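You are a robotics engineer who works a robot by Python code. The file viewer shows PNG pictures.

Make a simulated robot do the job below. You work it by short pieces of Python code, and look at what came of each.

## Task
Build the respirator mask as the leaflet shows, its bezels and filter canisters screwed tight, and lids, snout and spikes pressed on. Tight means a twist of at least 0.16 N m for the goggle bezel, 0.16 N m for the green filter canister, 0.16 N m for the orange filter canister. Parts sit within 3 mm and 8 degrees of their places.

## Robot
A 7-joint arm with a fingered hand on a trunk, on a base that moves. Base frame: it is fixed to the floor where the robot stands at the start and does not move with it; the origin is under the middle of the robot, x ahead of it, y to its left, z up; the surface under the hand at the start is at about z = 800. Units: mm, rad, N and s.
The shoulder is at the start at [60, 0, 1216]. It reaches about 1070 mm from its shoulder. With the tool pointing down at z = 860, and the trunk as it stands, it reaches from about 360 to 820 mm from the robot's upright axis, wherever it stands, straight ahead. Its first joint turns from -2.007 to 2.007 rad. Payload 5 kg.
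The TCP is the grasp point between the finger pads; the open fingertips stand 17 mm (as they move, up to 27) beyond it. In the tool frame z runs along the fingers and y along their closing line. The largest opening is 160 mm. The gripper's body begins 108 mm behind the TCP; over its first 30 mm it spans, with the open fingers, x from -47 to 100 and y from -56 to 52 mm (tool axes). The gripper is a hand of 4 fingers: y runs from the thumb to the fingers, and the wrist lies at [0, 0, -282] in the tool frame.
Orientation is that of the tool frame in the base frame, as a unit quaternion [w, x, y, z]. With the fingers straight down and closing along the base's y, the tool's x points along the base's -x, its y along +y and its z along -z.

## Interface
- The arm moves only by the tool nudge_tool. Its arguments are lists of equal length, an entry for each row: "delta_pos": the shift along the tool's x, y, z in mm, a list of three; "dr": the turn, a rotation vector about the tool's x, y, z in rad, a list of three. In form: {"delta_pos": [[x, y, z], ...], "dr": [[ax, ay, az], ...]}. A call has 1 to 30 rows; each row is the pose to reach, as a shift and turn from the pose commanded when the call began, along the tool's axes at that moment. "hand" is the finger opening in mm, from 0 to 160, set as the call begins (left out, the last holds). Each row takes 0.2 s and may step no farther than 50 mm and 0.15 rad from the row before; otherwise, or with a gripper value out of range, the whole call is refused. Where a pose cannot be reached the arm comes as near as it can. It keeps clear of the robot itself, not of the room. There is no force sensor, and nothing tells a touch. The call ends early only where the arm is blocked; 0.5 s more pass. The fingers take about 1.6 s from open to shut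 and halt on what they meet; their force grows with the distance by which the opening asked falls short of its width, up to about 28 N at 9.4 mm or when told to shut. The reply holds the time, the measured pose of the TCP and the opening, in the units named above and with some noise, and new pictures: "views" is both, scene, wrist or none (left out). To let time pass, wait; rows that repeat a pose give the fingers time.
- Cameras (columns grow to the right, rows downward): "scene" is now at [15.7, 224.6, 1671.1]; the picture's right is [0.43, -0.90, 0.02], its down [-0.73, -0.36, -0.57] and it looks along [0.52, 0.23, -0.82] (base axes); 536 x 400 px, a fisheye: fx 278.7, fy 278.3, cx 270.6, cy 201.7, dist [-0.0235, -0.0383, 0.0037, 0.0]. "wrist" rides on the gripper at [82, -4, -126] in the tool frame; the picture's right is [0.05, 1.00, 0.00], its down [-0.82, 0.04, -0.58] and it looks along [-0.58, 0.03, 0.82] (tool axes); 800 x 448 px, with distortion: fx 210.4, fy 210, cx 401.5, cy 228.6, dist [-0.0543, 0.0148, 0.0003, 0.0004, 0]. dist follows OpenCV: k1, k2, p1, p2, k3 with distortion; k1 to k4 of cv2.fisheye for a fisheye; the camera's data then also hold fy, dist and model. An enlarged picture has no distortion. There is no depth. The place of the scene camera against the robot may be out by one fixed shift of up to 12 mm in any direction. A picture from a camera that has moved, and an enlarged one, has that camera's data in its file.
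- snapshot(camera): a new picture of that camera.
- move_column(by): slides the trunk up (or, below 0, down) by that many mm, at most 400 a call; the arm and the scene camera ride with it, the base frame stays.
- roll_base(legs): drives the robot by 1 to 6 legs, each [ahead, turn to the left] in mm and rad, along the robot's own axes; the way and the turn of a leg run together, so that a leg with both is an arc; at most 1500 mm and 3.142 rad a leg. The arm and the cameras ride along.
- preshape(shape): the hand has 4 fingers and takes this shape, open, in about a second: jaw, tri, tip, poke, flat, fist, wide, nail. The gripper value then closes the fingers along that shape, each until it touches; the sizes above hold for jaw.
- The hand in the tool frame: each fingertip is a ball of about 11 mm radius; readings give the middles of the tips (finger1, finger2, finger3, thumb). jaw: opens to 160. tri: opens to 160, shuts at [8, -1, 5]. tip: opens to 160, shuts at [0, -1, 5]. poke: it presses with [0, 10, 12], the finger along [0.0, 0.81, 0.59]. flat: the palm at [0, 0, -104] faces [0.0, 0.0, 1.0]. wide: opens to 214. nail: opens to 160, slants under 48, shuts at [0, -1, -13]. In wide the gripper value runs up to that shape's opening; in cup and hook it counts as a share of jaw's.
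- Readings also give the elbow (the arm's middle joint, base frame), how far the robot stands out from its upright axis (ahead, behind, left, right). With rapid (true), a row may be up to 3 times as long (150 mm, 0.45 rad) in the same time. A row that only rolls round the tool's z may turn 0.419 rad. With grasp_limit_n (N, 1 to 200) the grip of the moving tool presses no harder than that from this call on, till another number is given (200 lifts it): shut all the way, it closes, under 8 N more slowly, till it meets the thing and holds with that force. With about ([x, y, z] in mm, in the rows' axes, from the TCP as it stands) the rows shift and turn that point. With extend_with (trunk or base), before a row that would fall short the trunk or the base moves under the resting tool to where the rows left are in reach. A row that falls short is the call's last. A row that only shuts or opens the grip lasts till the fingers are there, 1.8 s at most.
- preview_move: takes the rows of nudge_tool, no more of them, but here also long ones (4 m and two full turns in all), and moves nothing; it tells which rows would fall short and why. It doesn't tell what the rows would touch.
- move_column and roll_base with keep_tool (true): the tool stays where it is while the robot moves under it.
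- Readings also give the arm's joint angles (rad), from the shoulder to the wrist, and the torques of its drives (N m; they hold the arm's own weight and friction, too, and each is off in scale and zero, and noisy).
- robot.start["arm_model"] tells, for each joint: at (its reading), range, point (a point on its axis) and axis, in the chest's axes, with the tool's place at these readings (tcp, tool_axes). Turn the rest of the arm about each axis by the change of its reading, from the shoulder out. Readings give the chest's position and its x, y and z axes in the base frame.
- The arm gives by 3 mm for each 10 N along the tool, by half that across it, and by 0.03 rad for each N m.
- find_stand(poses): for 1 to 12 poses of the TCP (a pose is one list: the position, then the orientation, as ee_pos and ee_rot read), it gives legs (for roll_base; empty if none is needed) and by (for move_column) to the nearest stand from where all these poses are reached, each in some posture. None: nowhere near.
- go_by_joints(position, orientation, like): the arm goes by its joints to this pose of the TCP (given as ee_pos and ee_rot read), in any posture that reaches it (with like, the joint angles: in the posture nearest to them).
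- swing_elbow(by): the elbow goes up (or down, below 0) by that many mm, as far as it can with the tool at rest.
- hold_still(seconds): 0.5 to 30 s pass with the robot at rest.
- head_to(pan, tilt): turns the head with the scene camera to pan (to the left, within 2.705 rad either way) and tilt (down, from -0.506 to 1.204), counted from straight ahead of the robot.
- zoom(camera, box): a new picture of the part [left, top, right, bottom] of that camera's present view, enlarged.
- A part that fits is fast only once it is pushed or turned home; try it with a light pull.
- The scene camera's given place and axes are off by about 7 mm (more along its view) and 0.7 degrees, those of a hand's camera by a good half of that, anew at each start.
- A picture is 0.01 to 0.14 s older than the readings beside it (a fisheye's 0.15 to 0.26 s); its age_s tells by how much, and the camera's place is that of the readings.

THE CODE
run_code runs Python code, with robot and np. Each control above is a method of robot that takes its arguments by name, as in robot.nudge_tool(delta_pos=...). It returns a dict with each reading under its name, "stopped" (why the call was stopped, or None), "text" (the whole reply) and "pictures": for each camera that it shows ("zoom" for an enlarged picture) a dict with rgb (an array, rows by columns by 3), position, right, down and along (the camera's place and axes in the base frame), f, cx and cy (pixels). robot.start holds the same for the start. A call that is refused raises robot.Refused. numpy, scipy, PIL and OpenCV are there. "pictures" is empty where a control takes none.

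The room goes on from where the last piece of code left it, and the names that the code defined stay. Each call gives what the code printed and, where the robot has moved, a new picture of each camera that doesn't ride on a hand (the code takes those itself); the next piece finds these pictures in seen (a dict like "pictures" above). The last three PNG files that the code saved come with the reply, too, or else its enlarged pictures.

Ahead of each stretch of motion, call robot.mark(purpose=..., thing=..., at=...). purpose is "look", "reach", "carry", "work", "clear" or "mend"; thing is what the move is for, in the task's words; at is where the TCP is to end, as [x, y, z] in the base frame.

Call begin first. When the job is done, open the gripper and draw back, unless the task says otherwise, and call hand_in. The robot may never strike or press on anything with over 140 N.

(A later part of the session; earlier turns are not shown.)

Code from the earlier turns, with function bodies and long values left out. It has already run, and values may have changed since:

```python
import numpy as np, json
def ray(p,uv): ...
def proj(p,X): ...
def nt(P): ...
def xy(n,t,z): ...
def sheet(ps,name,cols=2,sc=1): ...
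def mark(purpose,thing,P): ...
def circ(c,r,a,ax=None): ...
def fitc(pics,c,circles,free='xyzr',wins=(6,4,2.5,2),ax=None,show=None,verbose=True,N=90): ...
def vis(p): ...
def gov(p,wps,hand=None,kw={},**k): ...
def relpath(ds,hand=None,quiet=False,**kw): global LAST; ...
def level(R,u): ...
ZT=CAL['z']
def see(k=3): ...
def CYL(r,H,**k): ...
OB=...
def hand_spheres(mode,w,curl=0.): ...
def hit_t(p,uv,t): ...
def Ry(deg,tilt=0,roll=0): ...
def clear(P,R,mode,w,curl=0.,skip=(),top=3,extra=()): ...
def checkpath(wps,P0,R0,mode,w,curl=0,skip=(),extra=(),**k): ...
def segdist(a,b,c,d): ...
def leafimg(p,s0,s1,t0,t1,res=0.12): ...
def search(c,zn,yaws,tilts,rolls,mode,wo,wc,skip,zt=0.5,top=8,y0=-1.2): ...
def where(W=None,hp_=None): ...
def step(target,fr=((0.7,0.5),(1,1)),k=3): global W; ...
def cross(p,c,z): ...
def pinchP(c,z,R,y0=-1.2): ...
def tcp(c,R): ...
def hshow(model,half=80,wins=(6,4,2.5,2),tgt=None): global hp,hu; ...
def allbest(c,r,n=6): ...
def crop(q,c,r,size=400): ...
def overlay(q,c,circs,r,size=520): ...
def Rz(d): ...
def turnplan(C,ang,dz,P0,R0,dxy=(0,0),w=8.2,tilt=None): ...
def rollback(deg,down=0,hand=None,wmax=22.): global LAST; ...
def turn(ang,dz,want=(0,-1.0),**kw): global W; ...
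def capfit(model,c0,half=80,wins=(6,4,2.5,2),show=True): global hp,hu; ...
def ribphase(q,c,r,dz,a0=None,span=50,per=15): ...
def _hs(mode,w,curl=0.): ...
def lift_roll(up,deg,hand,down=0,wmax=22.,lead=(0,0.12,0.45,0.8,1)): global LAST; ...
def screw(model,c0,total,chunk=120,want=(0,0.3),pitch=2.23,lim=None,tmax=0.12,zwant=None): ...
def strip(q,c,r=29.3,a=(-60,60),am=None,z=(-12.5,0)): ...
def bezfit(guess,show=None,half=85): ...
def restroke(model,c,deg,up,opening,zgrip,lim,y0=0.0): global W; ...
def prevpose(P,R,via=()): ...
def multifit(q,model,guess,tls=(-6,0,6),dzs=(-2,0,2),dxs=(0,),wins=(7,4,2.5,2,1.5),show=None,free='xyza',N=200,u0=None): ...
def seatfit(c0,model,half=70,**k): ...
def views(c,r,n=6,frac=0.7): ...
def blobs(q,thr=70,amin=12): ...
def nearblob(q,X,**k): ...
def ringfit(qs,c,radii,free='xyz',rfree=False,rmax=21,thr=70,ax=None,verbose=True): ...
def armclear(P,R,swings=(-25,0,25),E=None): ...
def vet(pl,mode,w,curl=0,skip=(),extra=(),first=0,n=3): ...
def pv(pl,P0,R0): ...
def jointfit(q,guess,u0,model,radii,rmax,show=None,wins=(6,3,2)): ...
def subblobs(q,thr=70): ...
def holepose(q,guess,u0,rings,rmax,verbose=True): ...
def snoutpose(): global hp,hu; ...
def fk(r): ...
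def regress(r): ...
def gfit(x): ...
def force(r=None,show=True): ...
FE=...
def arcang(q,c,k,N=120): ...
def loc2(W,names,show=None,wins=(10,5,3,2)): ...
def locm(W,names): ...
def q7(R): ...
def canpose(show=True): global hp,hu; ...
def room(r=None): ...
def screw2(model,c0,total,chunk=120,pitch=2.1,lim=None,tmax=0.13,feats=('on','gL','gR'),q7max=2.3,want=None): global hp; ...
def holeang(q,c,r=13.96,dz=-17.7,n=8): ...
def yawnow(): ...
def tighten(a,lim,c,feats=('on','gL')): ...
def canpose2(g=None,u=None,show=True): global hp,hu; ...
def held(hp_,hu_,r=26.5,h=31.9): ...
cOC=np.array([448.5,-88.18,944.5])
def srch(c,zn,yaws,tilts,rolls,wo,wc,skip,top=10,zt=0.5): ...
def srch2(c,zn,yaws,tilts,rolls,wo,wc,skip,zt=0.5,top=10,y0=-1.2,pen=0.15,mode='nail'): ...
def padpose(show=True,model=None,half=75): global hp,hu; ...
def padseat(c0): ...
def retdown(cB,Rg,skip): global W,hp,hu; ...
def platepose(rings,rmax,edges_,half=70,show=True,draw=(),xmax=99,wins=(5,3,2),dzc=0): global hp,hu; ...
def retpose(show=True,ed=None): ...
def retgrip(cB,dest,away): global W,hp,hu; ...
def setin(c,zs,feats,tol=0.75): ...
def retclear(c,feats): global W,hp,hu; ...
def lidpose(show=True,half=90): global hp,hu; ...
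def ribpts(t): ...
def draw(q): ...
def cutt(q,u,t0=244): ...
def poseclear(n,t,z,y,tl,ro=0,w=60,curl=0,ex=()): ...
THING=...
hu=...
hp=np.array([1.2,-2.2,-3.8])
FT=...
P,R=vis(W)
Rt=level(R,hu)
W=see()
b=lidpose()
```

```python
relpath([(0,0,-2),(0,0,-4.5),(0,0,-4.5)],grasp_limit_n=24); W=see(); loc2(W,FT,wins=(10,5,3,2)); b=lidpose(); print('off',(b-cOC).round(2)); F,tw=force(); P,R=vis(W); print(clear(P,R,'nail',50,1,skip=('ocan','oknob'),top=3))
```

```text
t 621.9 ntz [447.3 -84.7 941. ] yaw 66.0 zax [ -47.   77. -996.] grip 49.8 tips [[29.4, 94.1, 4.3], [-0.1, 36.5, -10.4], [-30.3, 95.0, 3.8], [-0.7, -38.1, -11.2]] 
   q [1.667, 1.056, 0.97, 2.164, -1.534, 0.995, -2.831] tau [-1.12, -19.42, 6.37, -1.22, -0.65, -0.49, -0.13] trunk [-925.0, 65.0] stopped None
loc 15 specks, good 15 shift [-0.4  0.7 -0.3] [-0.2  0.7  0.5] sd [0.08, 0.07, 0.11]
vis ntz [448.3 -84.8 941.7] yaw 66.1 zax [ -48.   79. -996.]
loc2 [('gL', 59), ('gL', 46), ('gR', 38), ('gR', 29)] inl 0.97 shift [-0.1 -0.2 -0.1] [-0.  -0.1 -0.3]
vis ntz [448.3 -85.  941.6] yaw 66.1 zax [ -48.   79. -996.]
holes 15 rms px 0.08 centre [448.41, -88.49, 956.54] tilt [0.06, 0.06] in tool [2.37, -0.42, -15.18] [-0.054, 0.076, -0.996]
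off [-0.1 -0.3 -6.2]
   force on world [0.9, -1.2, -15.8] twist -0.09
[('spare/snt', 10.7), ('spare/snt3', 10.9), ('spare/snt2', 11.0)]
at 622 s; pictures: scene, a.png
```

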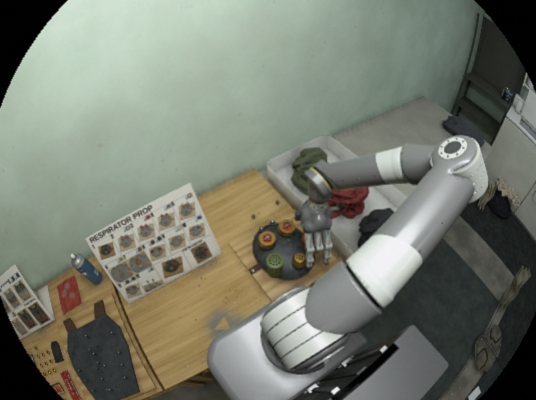

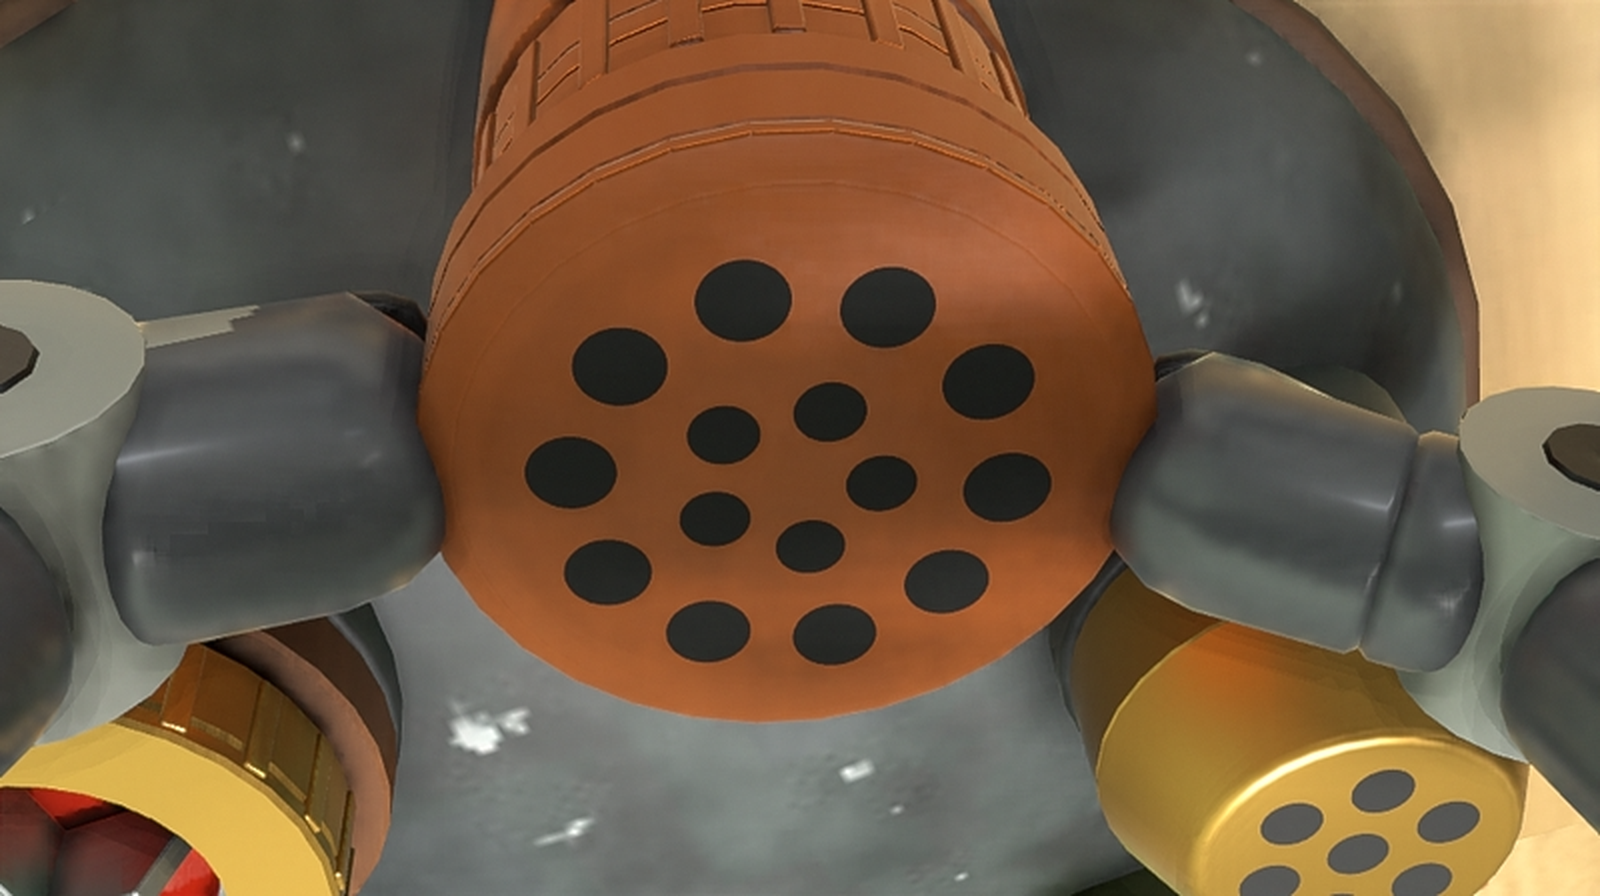

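```python
relpath([(0,0,3),(0,0,6),(0,0,7.5)],grasp_limit_n=10); W=see(); loc2(W,FT,wins=(10,5,3,2)); hp=hp+[0,0,1.5]; b=lidpose(); print('off',(b-cOC).round(2)); F,tw=force()
```

```text
t 623.0 ntz [447.5 -85.7 946.3] yaw 66.0 zax [ -51.   80. -996.] grip 50.6 tips [[29.4, 94.1, 4.3], [-0.1, 35.7, -9.4], [-30.0, 94.0, 3.7], [0.6, -38.3, -9.8]] 
   q [1.672, 1.049, 0.976, 2.166, -1.522, 0.997, -2.841] tau [-0.62, -23.01, 8.83, -2.9, -0.55, 0.15, -0.12] trunk [-925.0, 65.0] stopped None
loc 12 specks, good 12 shift [-0.5  0.4  0.2] [ 1.1  0.5 -0.6] sd [0.1, 0.09, 0.15]
vis ntz [448.3 -85.5 944.6] yaw 66.1 zax [ -48.   81. -996.]
loc2 [('gL', 59), ('gL', 47), ('gR', 38), ('gR', 29)] inl 0.98 shift [-0.  -0.3 -0. ] [ 0.2 -0.2 -0.1]
vis ntz [448.3 -85.7 944.6] yaw 66.1 zax [ -48.   81. -996.]
holes 15 rms px 0.08 centre [448.34, -88.59, 956.61] tilt [0.0, -0.01] in tool [1.91, -0.3, -12.14] [-0.054, 0.077, -0.996]
off [-0.2 -0.4 -6.1]
   force on world [-0.8, -2.6, -3.3] twist -0.06
at 623 s; pictures: scene, a.png
```

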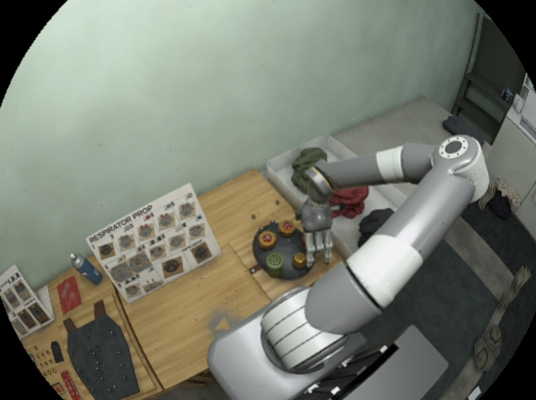

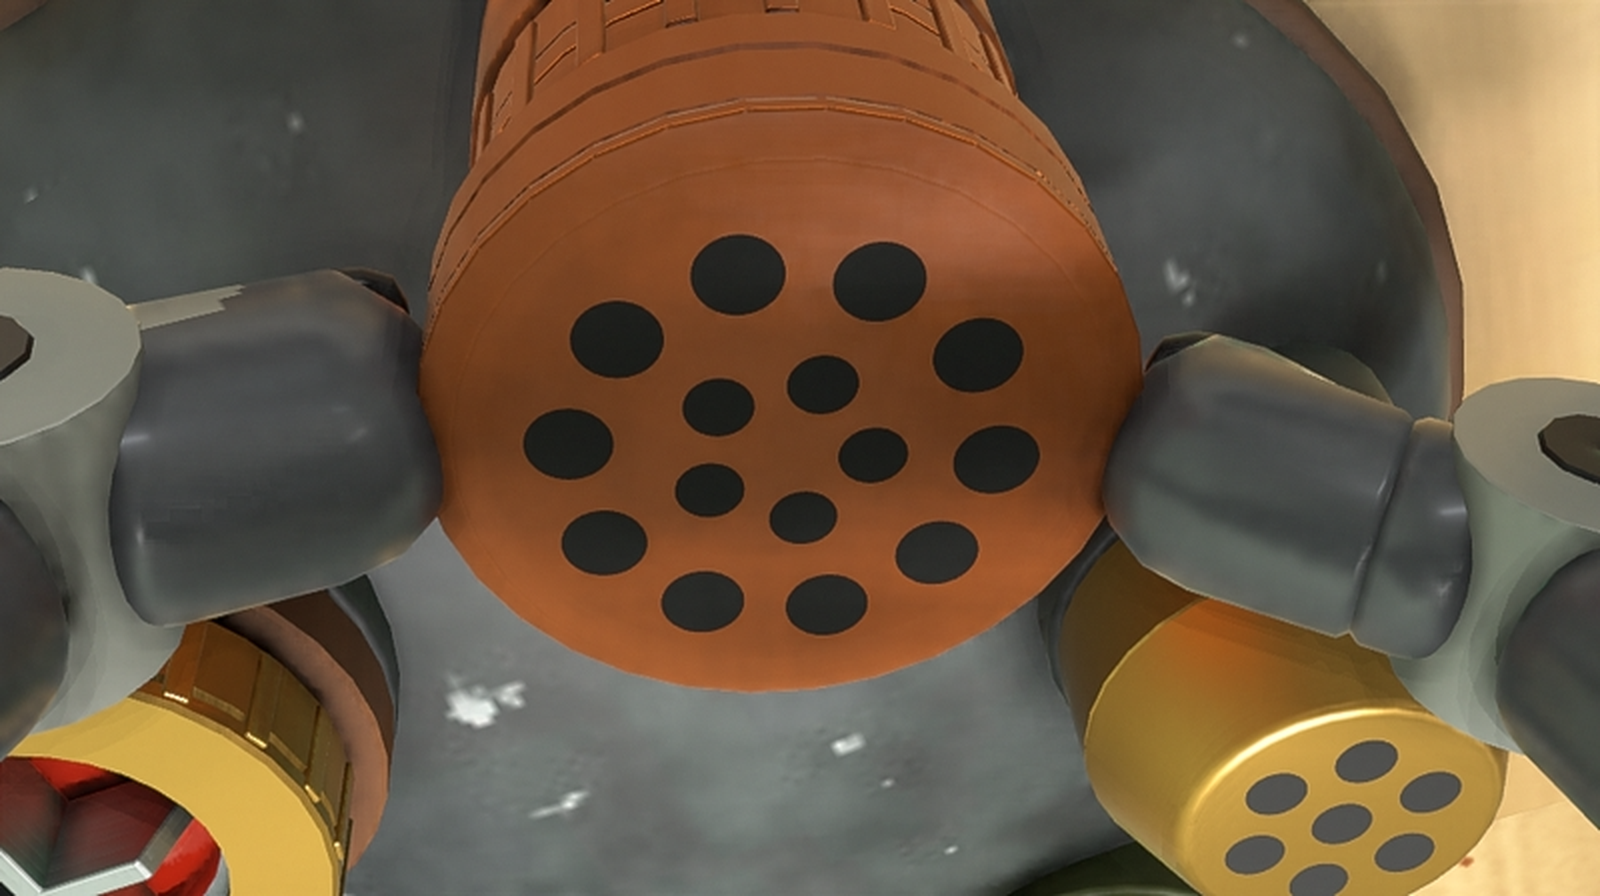

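```python
relpath([(0,0.3,2.5),(0,0.5,5)]); W=see(); loc2(W,FT,wins=(10,5,3,2)); hp=hp+[0,0,1.5]; b=lidpose(); print('off',(b-cOC).round(2)); F,tw=force()
```

```text
t 623.7 ntz [448.6 -84.6 947.1] yaw 65.9 zax [ -53.   81. -995.] grip 51.5 tips [[29.4, 94.1, 4.3], [0.0, 36.4, -9.0], [-30.0, 94.0, 3.7], [0.2, -38.5, -8.5]] 
   q [1.674, 1.042, 0.979, 2.168, -1.515, 1.0, -2.845] tau [-0.86, -23.88, 10.8, -2.19, -0.09, 0.25, -0.15] trunk [-925.0, 65.0] stopped None
loc 16 specks, good 16 shift [ 1.1 -0.1 -0.1] [-0.4  0.5  0.6] sd [0.1, 0.07, 0.11]
vis ntz [448.5 -85.3 947.3] yaw 66.1 zax [ -50.   82. -995.]
loc2 [('gL', 59), ('gL', 47), ('gR', 35), ('gR', 32)] inl 0.99 shift [-0.1 -0.3 -0.1] [ 0.3 -0.1 -0.2]
vis ntz [448.4 -85.6 947.2] yaw 66.0 zax [ -50.   82. -995.]
holes 15 rms px 0.08 centre [448.35, -88.45, 956.93] tilt [-0.02, 0.04] in tool [2.09, -0.33, -9.88] [-0.055, 0.08, -0.995]
off [-0.1 -0.3 -5.8]
   force on world [-0.7, -0.9, 2.9] twist -0.09
at 624 s; pictures: scene, a.png
```

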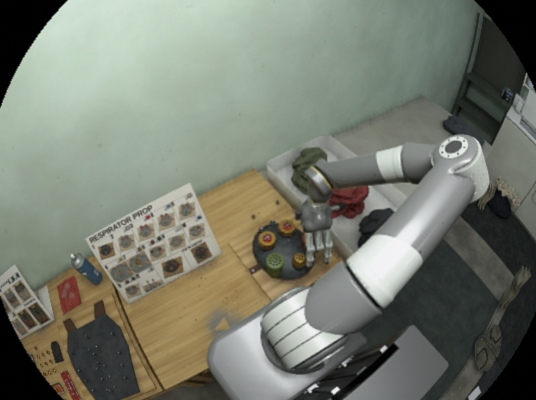

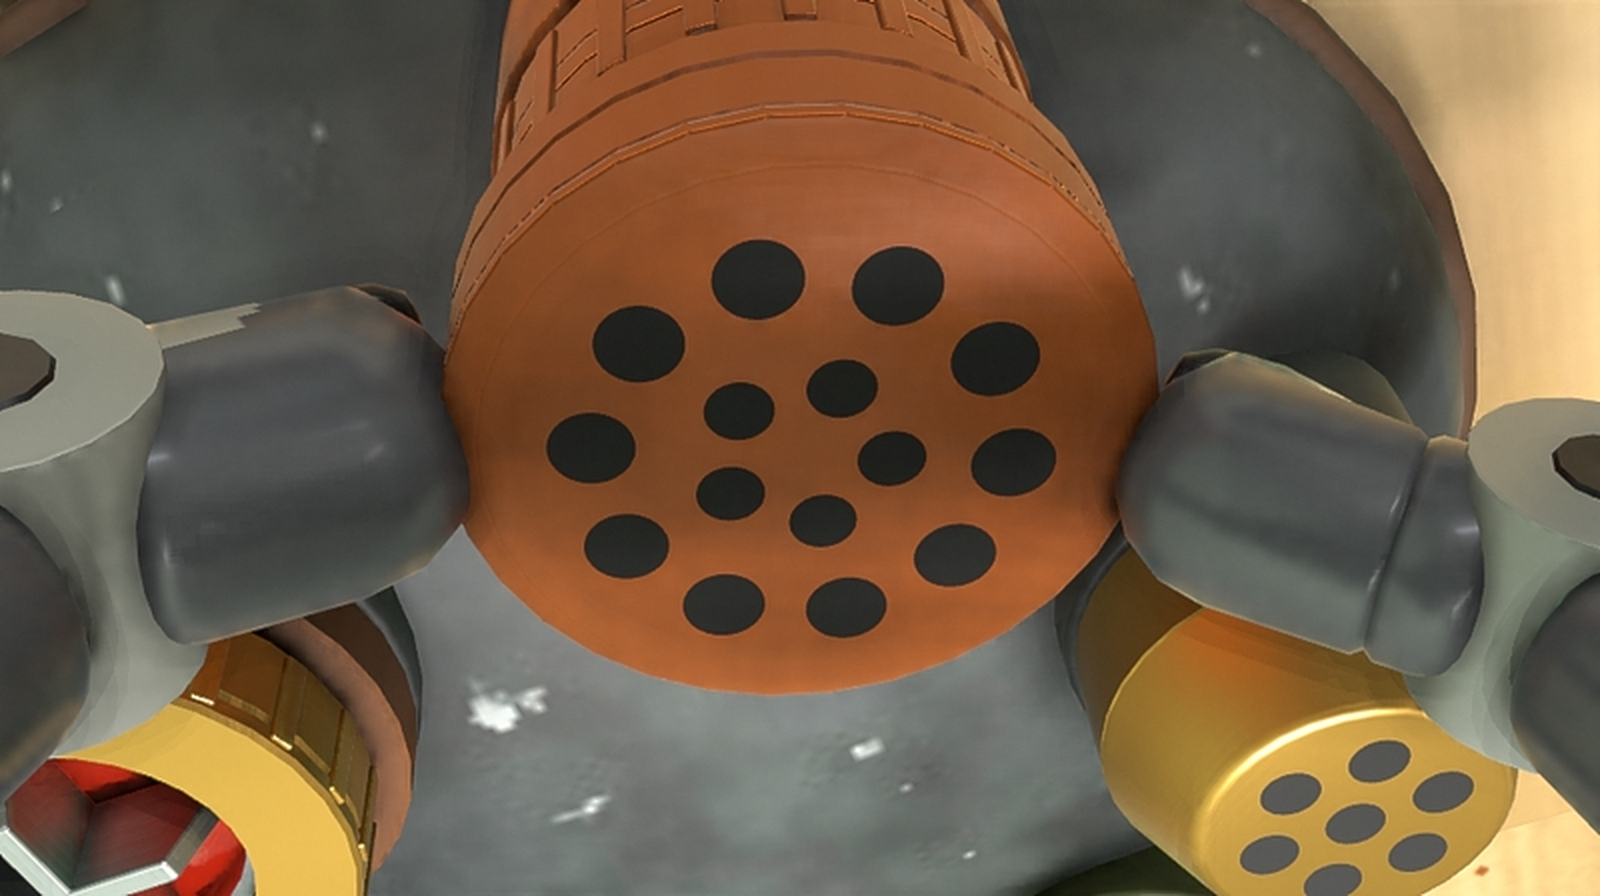

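```python
relpath([(0,0,1.8),(0,0,3.5)]); W=see(); loc2(W,FT,wins=(10,5,3,2)); hp=hp+[0,0,1.5]; b=lidpose(); print('off',(b-cOC).round(2)); F,tw=force()
```

```text
t 624.5 ntz [448.3 -86.3 950.4] yaw 66.0 zax [ -55.   85. -995.] grip 51.5 tips [[29.4, 94.1, 4.3], [-0.8, 33.0, -10.5], [-30.0, 94.0, 3.7], [0.5, -40.1, -8.2]] 
   q [1.677, 1.035, 0.986, 2.168, -1.503, 1.009, -2.859] tau [-0.75, -24.0, 9.78, -1.85, 0.18, 0.92, -0.11] trunk [-925.0, 65.0] stopped None
loc 17 specks, good 17 shift [1.3 1.3 0.7] [-2.5 -0.4  0.5] sd [0.08, 0.07, 0.1]
vis ntz [447.8 -85.2 951.3] yaw 66.1 zax [ -55.   84. -995.]
loc2 [('gL', 59), ('gL', 47), ('gR', 28), ('gR', 39)] inl 0.99 shift [-0.  -0.2 -0. ] [-0.  -0.2 -0.1]
vis ntz [447.8 -85.5 951.3] yaw 66.1 zax [ -55.   84. -995.]
holes 15 rms px 0.07 centre [448.34, -88.38, 956.9] tilt [-0.09, 0.12] in tool [2.15, -1.17, -5.89] [-0.056, 0.086, -0.995]
off [-0.1 -0.2 -5.8]
   force on world [-3.1, -0.3, 3.6] twist -0.04
at 624 s; pictures: scene, a.png
```

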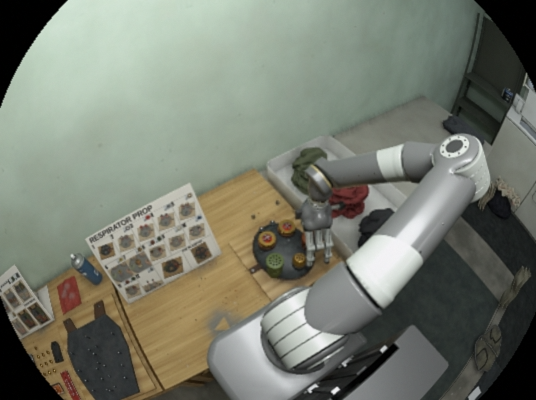

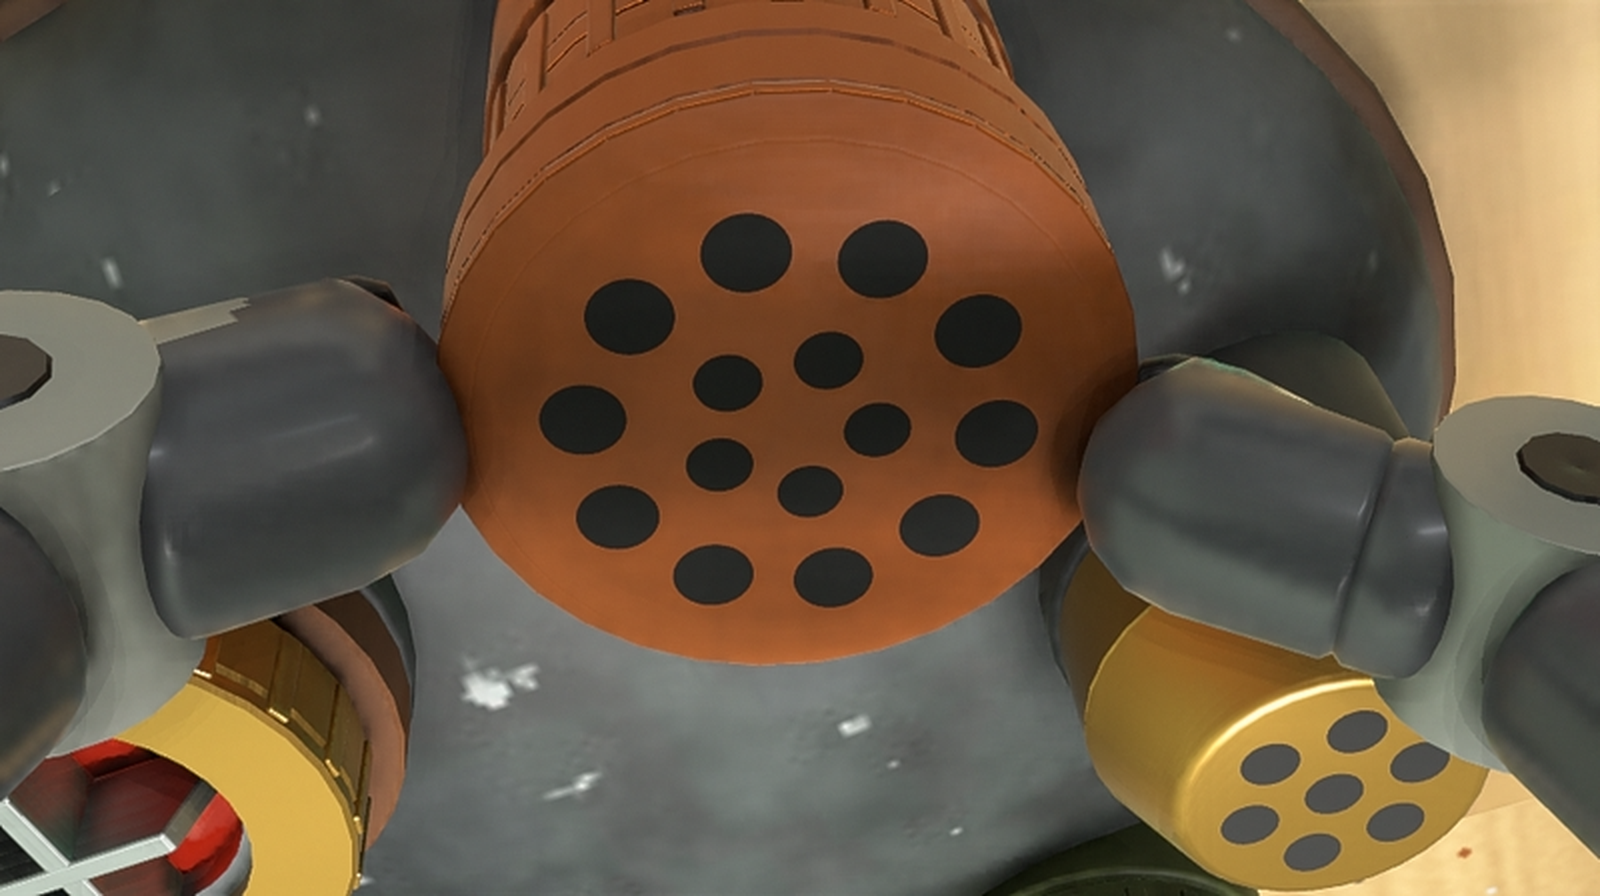

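```python
OB.pop('oknob',None); OB['olidon']=[448.45,-88.25,28.8,957.0]; FE.pop('oc',None); FE.pop('ocn',None)
def tri(qs,us):
    A=np.zeros((3,3)); b=np.zeros(3)
    for q,u in zip(qs,us):
        d=ray(q,np.array(u,float))[0]; M=np.eye(3)-np.outer(d,d)/(d@d); A+=M; b+=M@q['position']
    X=np.linalg.solve(A,b); print(nt(X).round(2),[np.round(proj(q,X[None])[0]-u,1).tolist() for q,u in zip(qs,us)]); return nt(X)
def fromov(q,c,r,size,px):
    U=proj(q,circ(xy(*c),r,np.linspace(0,6.28,16),np.zeros(2))); m=(U.min(0)+U.max(0))/2; s=np.ptp(U,axis=0).max()*1.15; return m-s/2+np.array(px)*s/size
c1=(706,-25,ZT+12); c2=(704,-148,ZT+12)
q1=[Vsp1[i] for i in (0,2,3,4)]; t1=tri(q1,[fromov(q,c1,20,330,p) for q,p in zip(q1,((173,173),(875-660,178),(1130-990,209),(1450-1320,204)))])
q2=[Vsp2[i] for i in (0,1,3,4)]; t2=tri(q2,[fromov(q,c2,20,330,p) for q,p in zip(q2,((164,502-330),(458-330,509-330),(1157-990,563-330),(1461-1320,509-330)))])
qa=[VpL[i] for i in range(6)]; pl_=tri(qa,[fromov(q,(604.6,7.3,905),15,330,p) for q,p in zip(qa,((110,888-660),(503-330,818-660),(856-660,864-660),(1139-990,864-660),(1423-1320,887-660),(1831-1650,853-660)))])
qb=[VpR[i] for i in (0,1,2,5)]; pr_=tri(qb,[fromov(q,(603,-39,905),15,330,p) for q,p in zip(qb,((89,1211-990),(463-330,1136-990),(777-660,1146-990),(1785-1650,1192-990)))])
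sh=[]
for qs,t_ in ((q1,t1),(q2[:2]+q2[3:],t2)):
    M=[dict(r=2.0,dz=0,arc='all',fr=True),dict(r=8.3,dz=-18,arc='near',w=70,fr=True,fz=True,thr=2),dict(r=8.3,dz=ZT+0.3-t_[2],arc='near',w=55,fr=True,thr=2)]
    for q in qs: sh.append(overlay(q,np.array([t_[0],t_[1],ZT+12]),[(2,t_[2]),(8.3,ZT+7),(8.3,ZT)],17,size=450))
sheet(sh,'a.png',cols=4)
```

```text
[705.3 -24.4 862.3] [[-0.6, 0.0], [0.2, -0.8], [-0.2, -0.9], [-0.2, 0.2]]
[ 703.2 -146.4  862.5] [[0.5, -0.6], [-0.3, -0.3], [-0.0, -0.5], [-0.4, 0.2]]
[604.    7.1 913.5] [[-1.6, -1.7], [-0.3, 0.2], [0.3, -0.7], [-0.6, -0.1], [-0.9, 0.5], [-0.9, 0.3]]
[602.5 -42.7 913.6] [[0.1, -0.1], [0.2, -0.6], [0.1, 0.8], [-0.7, -0.4]]
at 624 s; pictures: a.png
```

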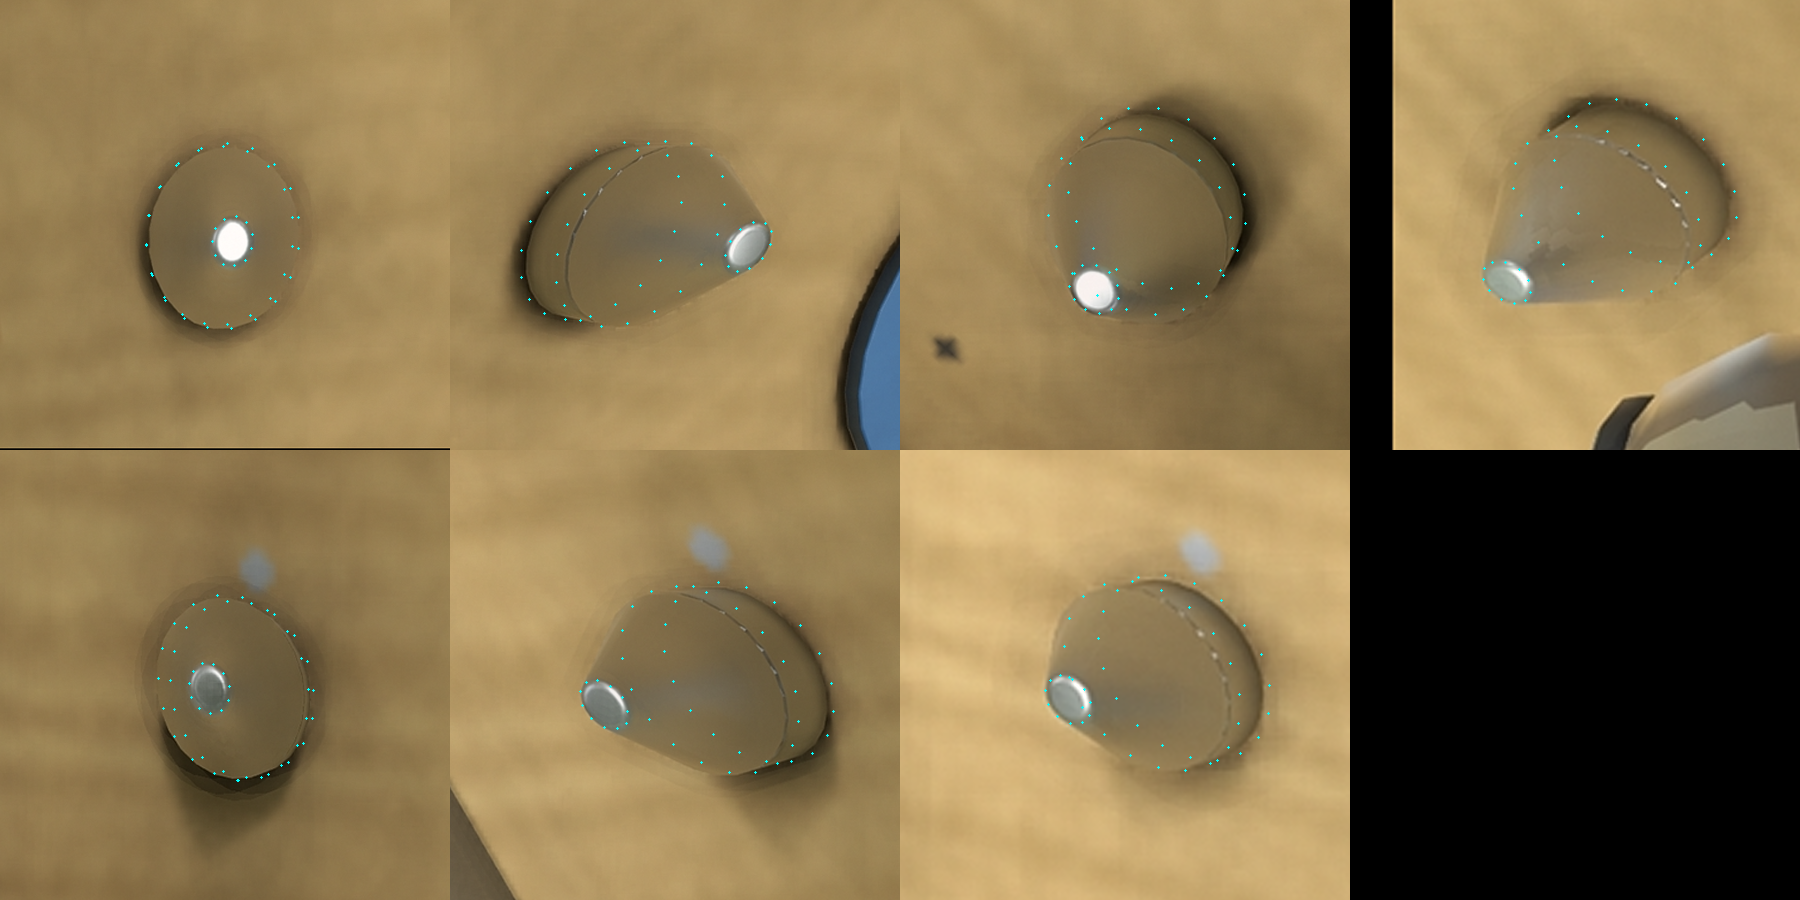

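```python
sh=[]
for qs,t_ in ((q1[1:],t1),([q2[1],q2[3]],t2)):
    M=[dict(r=1.9,dz=0,arc='all',fr=True),dict(r=8.15,dz=-15,arc='near',w=70,fr=True,fz=True,thr=1.5),dict(r=8.1,dz=-23.4,arc='near',w=55,fr=False,fz=True,thr=2)]
    print(fitc(qs,t_,M,free='xyz',wins=(4,3,2),N=120,show=sh)[0])
sheet(sh,'a.png',cols=3,sc=0.9); sh=[]
for qs,t_ in (([qa[i] for i in (1,2,3,5)],pl_),([qb[i] for i in (0,1,2)],pr_)):
    M=[dict(r=2.9,dz=-1.6,arc='far',w=100,fr=True,fz=True),dict(r=10.3,dz=-11.5,arc='far',w=80,fr=True,fz=True)]
    print(fitc(qs,t_,M,free='xy',wins=(7,4,3,2),N=120,show=sh)[0])
sheet(sh,'b.png',cols=4,sc=0.9)
```

```text
centre [705.21, -24.35, 862.18] r,dz [(1.65, 0.0), (8.1, -14.81), (8.1, -22.99)]  n 493 inl 0.71 mad 0.43
[705.2 -24.4 862.2]
centre [703.38, -146.93, 861.61] r,dz [(1.97, 0.0), (8.34, -14.83), (8.1, -23.49)]  n 367 inl 0.72 mad 0.44
[ 703.4 -146.9  861.6]
centre [604.09, 7.2, 913.51] r,dz [(2.9, -0.8), (10.37, -8.79)]  n 321 inl 0.84 mad 0.23
[604.1   7.2 913.5]
centre [602.67, -42.67, 913.63] r,dz [(2.96, -1.29), (10.38, -8.19)]  n 299 inl 0.78 mad 0.48
[602.7 -42.7 913.6]
at 624 s; pictures: a.png, b.png
```

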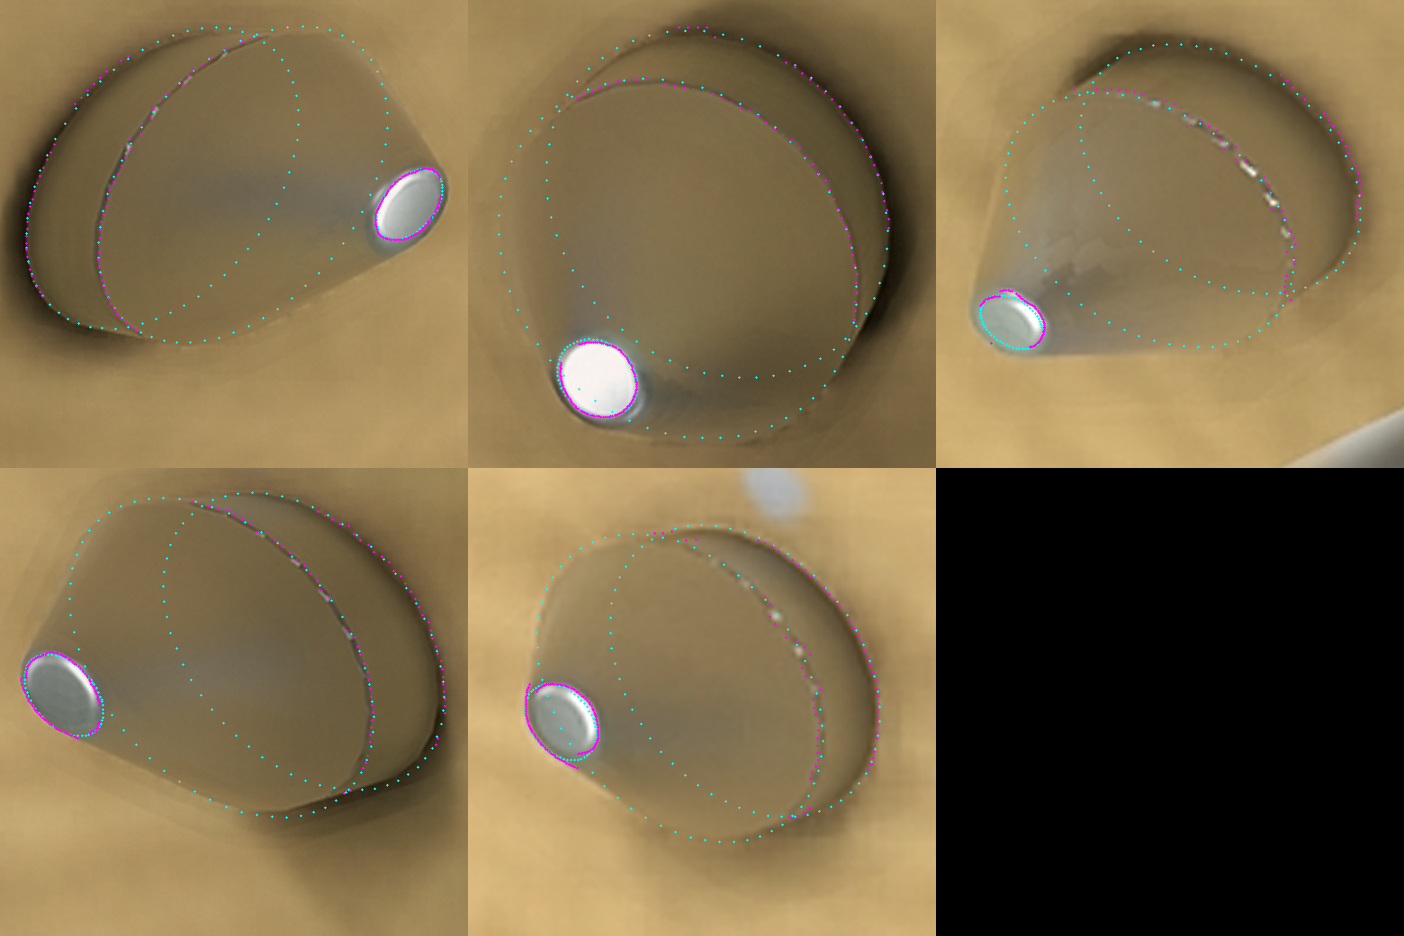

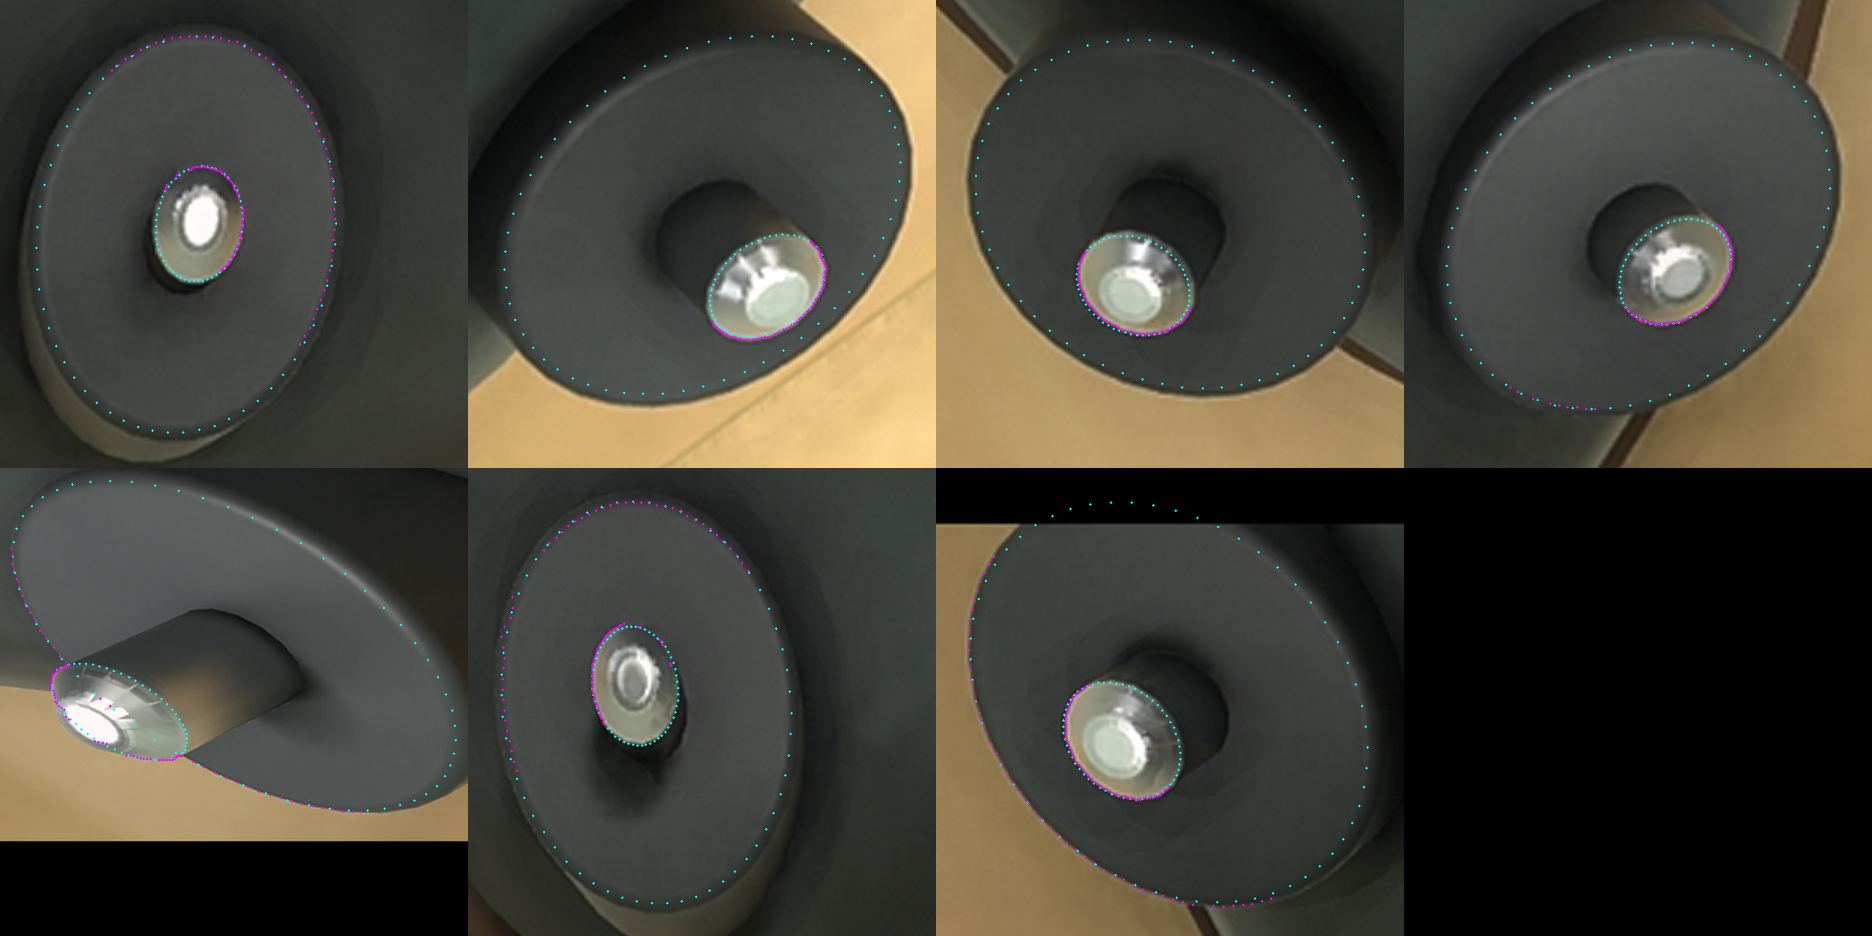

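```python
cPL=np.array([604.07,7.17,905.5]); cPR=np.array([602.6,-42.68,905.5]); cS1=np.array([705.25,-24.37,ZT]); cS2=np.array([703.25,-146.55,ZT])
for k,c_ in (('pL',cPL),('pR',cPR)): OB[k]=[c_[0],c_[1],10.8,905.6]; OB[k+'p']=[c_[0],c_[1],3,913.6]
def spob(k,c_,on=True):
    for i,(r_,h_) in enumerate(((8.2,11),(6.8,15),(5,19.5),(3.2,23.7))):
        if on: OB[k+'_%d'%i]=[c_[0],c_[1],r_,c_[2]+h_]
        else: OB.pop(k+'_%d'%i,None)
OB.pop('sp1',None); OB.pop('sp2',None); spob('s1',cS1); spob('s2',cS2)
def placesearch(c_,skip,yaws,tilts,rolls,top=8):
    res=[]
    for y in yaws:
        for tl in tilts:
            for ro in rolls:
                R=Ry(y,tl,ro); P=xy(c_[0],c_[1],c_[2]+5.5-1.5)-R@np.array([0,-1.5,1.5])
                a=clear(P,R,'nail',8,1,skip=skip,top=1)
                if a[0][1]<0: continue
                a+=clear(P,R,'nail',18,0.5,skip=skip,top=1)
                res.append((min(min(x[1] for x in a),12)-0.2*(abs(tl)+abs(ro)),y,tl,ro,a))
    for r_ in sorted(res,key=lambda x:-x[0])[:top]: print('  ',r_[1:])
for nm,c_,o_ in (('pL',cPL,cPR),('pR',cPR,cPL)):
    print(nm,'first'); placesearch(c_,(nm,nm+'p'),range(-260,71,10),(0,),(0,5),top=6)
    spob('tmp',o_); print(nm,'second'); placesearch(c_,(nm,nm+'p'),range(-260,71,10),(-6,0,6),(0,5,10),top=8); spob('tmp',o_,False)
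```

```text
pL first
   (-170, 0, 5, [('spare/gR', 9.9), ('finger/pRp', 10.9)])
   (-170, 0, 0, [('finger/pRp', 7.9), ('finger/pRp', 7.1)])
   (10, 0, 0, [('thumb/pRp', 6.7), ('thumb/pRp', 5.3)])
   (-10, 0, 0, [('thumb/pRp', 6.0), ('thumb/pRp', 4.6)])
   (-160, 0, 0, [('thumb/gLb', 4.4), ('thumb/gLb', 4.5)])
   (-20, 0, 0, [('thumb/gR', 6.0), ('thumb/gR', 4.2)])
pL second
   (-160, 6, 5, [('thumb/gLb', 5.8), ('thumb/gLb', 6.0)])
   (-160, 6, 0, [('finger/tmp_2', 4.9), ('finger/tmp_2', 4.1)])
   (-160, 0, 5, [('thumb/gLb', 3.8), ('finger/tmp_3', 3.9)])
   (-160, 6, 10, [('thumb/gLb', 5.4), ('thumb/gLb', 5.7)])
   (-160, 0, 0, [('finger/tmp_2', 3.0), ('finger/tmp_2', 2.0)])
   (-160, 0, 10, [('thumb/gLb', 3.7), ('thumb/gLb', 4.1)])
   (20, -6, 0, [('thumb/tmp_2', 3.4), ('thumb/tmp_2', 2.2)])
   (20, 0, 0, [('thumb/tmp_2', 1.4), ('thumb/tmp_2', 0.2)])
pR first
   (-200, 0, 0, [('spare/gR', 7.6), ('thumb/pLp', 7.6)])
   (-20, 0, 0, [('thumb/gRb', 6.5), ('thumb/gRb', 6.8)])
   (-170, 0, 0, [('thumb/pLp', 6.7), ('thumb/pLp', 5.3)])
   (-20, 0, 5, [('thumb/gRb', 6.1), ('thumb/gRb', 6.5)])
   (-10, 0, 0, [('spare/gL', 4.9), ('finger/pLp', 6.3)])
   (-190, 0, 0, [('thumb/pLp', 6.0), ('thumb/pLp', 4.6)])
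pR second
   (-20, -6, 10, [('thumb/gRb', 7.8), ('finger/tmp_3', 6.7)])
   (-20, 0, 10, [('finger/tmp_3', 6.0), ('finger/tmp_3', 4.5)])
   (-20, -6, 5, [('finger/tmp_3', 5.5), ('finger/tmp_3', 4.1)])
   (-20, 0, 5, [('finger/tmp_3', 3.5), ('finger/tmp_3', 1.8)])
   (-30, -6, 0, [('thumb/gRb', 2.4), ('thumb/gRb', 1.9)])
   (-20, -6, 0, [('finger/tmp_2', 2.9), ('finger/tmp_2', 1.8)])
   (-160, 0, 0, [('thumb/tmp_2', 1.4), ('thumb/tmp_2', 0.2)])
   (-20, 0, 0, [('finger/tmp_2', 1.1), ('finger/tmp_2', -0.1)])
at 624 s; pictures: none, as the robot has not moved
```

```python
import inspect
print(cS1,cS2,cPL,cPR,ZT)
sk1=tuple('s1_%d'%i for i in range(4)); sk2=tuple('s2_%d'%i for i in range(4))
print('S1 upright'); srch2(cS1,ZT+5.5,range(-60,80,10),[0],[0],24,8,sk1,zt=1.5,top=14,y0=-1.5)
print('S2 lean'); srch2(cS2,ZT+5.5,range(-60,80,10),[-6],[10],24,8,sk2,zt=1.5,top=14,y0=-1.5)
print('pL'); placesearch((cPL[0],cPL[1],905.5),('pL','pLp'),range(-30,40,5),[-6,-3,0,3,6],[0,3,6],top=10)
```

```text
[705.2 -24.4 838.6] [ 703.2 -146.6  838.6] [604.1   7.2 905.5] [602.6 -42.7 905.5] 838.5825332189814
S1 upright
(-30, 0, 0, [('spare/table', 11.5), ('thumb/board', 14.5), ('thumb/board', 22.0), ('thumb/board', 34.8)])
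(-20, 0, 0, [('spare/table', 11.5), ('thumb/board', 19.9), ('thumb/board', 26.4), ('thumb/board', 38.2)])
(-10, 0, 0, [('spare/table', 11.5), ('spare/board', 20.7), ('spare/board', 20.2), ('spare/board', 22.6)])
(-40, 0, 0, [('thumb/board', 6.3), ('thumb/board', 9.8), ('thumb/board', 18.4), ('thumb/board', 32.1)])
(-50, 0, 0, [('thumb/board', 2.6), ('thumb/board', 6.1), ('thumb/board', 15.7), ('thumb/board', 30.3)])
(-60, 0, 0, [('thumb/board', 0.5), ('thumb/board', 3.5), ('thumb/board', 13.9), ('thumb/board', 29.1)])
(0, 0, 0, [('spare/board', 2.8), ('spare/board', 0.3), ('spare/board', 2.9), ('spare/board', 10.0)])
S2 lean
pL
   (15, -3, 0, [('thumb/pRp', 8.8), ('thumb/pRp', 7.6)])
   (15, 0, 0, [('thumb/pRp', 8.2), ('thumb/pRp', 7.0)])
   (15, -6, 0, [('thumb/pRp', 9.4), ('thumb/pRp', 8.2)])
   (15, 3, 0, [('spare/gL', 7.4), ('thumb/pRp', 6.4)])
   (-15, 0, 0, [('thumb/pRp', 7.1), ('thumb/pRp', 5.8)])
   (-15, 3, 0, [('thumb/gR', 7.5), ('thumb/gR', 5.9)])
   (10, 0, 0, [('thumb/pRp', 6.7), ('thumb/pRp', 5.3)])
   (20, -6, 0, [('spare/gL', 6.5), ('finger/gLb', 8.7)])
   (-20, -3, 0, [('thumb/gR', 7.6), ('thumb/gR', 5.8)])
   (10, -3, 0, [('thumb/pRp', 7.2), ('thumb/pRp', 5.8)])
at 624 s; pictures: none, as the robot has not moved
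```

```python
for y in (-40,-20,0):
    for tl,ro in ((-6,10),(0,10),(-6,5),(0,5),(-10,5),(-12,0),(-6,0)):
        R=Ry(y,tl,ro); P=xy(cS2[0],cS2[1],ZT+5.5)-R@np.array([0,-1.5,1.5])
        print(y,tl,ro,clear(P,R,'nail',24,0,skip=sk2,top=3))
def second(first,c1,name,c2):
    spob('sp',c1); print(name,'second')
    placesearch((c2[0],c2[1],905.5),(name,name+'p'),range(-60,90,5),[-12,-9,-6,-3,0,3,6,9,12],[-3,0,3,6,9],top=14); spob('sp',c1,False)
second('pL',cPL,'pR',cPR); second('pR',cPR,'pL',cPL)
```

```text
-40 -6 10 [('thumb/tray', -13.4), ('thumb/board', 10.6), ('spare/table', 29.8)]
-40 0 10 [('thumb/tray', -13.2), ('thumb/board', 9.1), ('spare/table', 33.1)]
-40 -6 5 [('thumb/tray', -9.9), ('thumb/board', 12.2), ('spare/table', 19.1)]
-40 0 5 [('thumb/tray', -7.3), ('thumb/board', 10.4), ('spare/table', 22.4)]
-40 -10 5 [('thumb/tray', -11.7), ('thumb/board', 13.3), ('spare/table', 16.8)]
-40 -12 0 [('thumb/tray', -9.0), ('spare/table', 4.9), ('sparenail/table', 13.0)]
-40 -6 0 [('thumb/tray', -6.1), ('spare/table', 8.3), ('thumb/board', 14.2)]
-20 -6 10 [('thumb/tray', -16.8), ('spare/s1_3', 15.3), ('spare/s1_2', 18.4)]
-20 0 10 [('thumb/tray', -16.8), ('spare/s1_3', 11.1), ('spare/s1_2', 14.5)]
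-20 -6 5 [('thumb/tray', -16.8), ('spare/s1_3', 6.8), ('spare/s1_2', 9.0)]
-20 0 5 [('thumb/tray', -16.8), ('spare/s1_3', 3.0), ('spare/s1_2', 5.2)]
-20 -10 5 [('thumb/tray', -16.8), ('spare/s1_3', 9.4), ('spare/s1_2', 11.5)]
-20 -12 0 [('thumb/tray', -12.8), ('spare/s1_3', 4.4), ('spare/s1_2', 4.5)]
-20 -6 0 [('thumb/tray', -11.8), ('spare/s1_2', 1.6), ('spare/s1_3', 1.8)]
0 -6 10 [('thumb/tray', -16.8), ('spare/s1_3', 22.6), ('spare/s1_2', 23.4)]
0 0 10 [('thumb/tray', -16.8), ('spare/s1_3', 21.3), ('spare/board', 22.0)]
0 -6 5 [('thumb/tray', -16.8), ('spare/board', 16.5), ('spare/s1_2', 17.2)]
0 0 5 [('thumb/tray', -16.8), ('spare/board', 12.4), ('spare/s1_3', 16.0)]
0 -10 5 [('thumb/tray', -16.8), ('spare/table', 16.8), ('spare/s1_3', 17.0)]
0 -12 0 [('thumb/tray', -12.7), ('spare/table', 4.9), ('spare/board', 11.0)]
0 -6 0 [('thumb/tray', -12.0), ('spare/board', 7.5), ('spare/table', 8.3)]
pR second
   (-25, -12, 0, [('finger/sp_2', 7.8), ('finger/sp_2', 7.3)])
   (-25, -9, 0, [('thumb/gRb', 6.7), ('finger/sp_2', 6.2)])
   (-20, -12, 9, [('thumb/gRb', 9.6), ('finger/sp_3', 8.5)])
   (-25, -12, 3, [('thumb/gRb', 7.1), ('thumb/gRb', 7.0)])
   (-25, -6, 0, [('thumb/gRb', 5.6), ('finger/sp_2', 5.2)])
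   (-20, -9, 9, [('finger/sp_3', 8.5), ('finger/sp_3', 7.3)])
   (-25, -3, 0, [('thumb/gRb', 4.5), ('finger/sp_2', 4.2)])
   (-25, -9, 3, [('thumb/gRb', 6.0), ('thumb/gRb', 6.0)])
   (-20, -12, 6, [('finger/sp_2', 7.9), ('finger/sp_3', 6.9)])
   (-20, -6, 9, [('finger/sp_3', 7.5), ('finger/sp_3', 6.2)])
   (-25, -6, 3, [('thumb/gRb', 5.0), ('thumb/gRb', 4.9)])
   (-25, 0, 0, [('thumb/gRb', 3.3), ('finger/sp_2', 3.1)])
   (-25, -12, -3, [('finger/sp_1', 6.4), ('finger/sp_1', 6.0)])
   (-25, -12, 6, [('thumb/gRb', 6.5), ('thumb/gRb', 6.5)])
pL second
   (20, -12, -3, [('thumb/sp_2', 6.8), ('thumb/sp_2', 5.7)])
   (20, -9, -3, [('thumb/sp_2', 5.8), ('thumb/sp_2', 4.7)])
   (-30, -3, -3, [('thumb/sp_2', 5.2), ('thumb/gR', 3.2)])
   (25, -12, 3, [('spare/gL', 5.0), ('thumb/sp_1', 6.5)])
   (20, -6, -3, [('thumb/sp_2', 4.8), ('thumb/sp_2', 3.7)])
   (-25, 3, -3, [('thumb/sp_2', 4.7), ('thumb/gR', 3.1)])
   (20, -12, 0, [('thumb/sp_2', 5.3), ('thumb/sp_2', 4.3)])
   (-25, 0, -3, [('thumb/sp_2', 3.6), ('thumb/sp_3', 2.4)])
   (25, -12, 0, [('spare/gL', 4.2), ('finger/gLb', 7.3)])
   (-30, 0, -3, [('thumb/gR', 4.3), ('thumb/gR', 2.2)])
   (20, -9, 0, [('thumb/sp_2', 4.4), ('thumb/sp_2', 3.3)])
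   (-30, -6, -3, [('thumb/sp_2', 4.0), ('thumb/sp_3', 3.2)])
   (-60, 0, -3, [('thumb/gLb', 2.2), ('thumb/gLb', 1.9)])
   (20, -3, -3, [('thumb/sp_2', 3.8), ('thumb/sp_3', 2.5)])
at 624 s; pictures: none, as the robot has not moved
```

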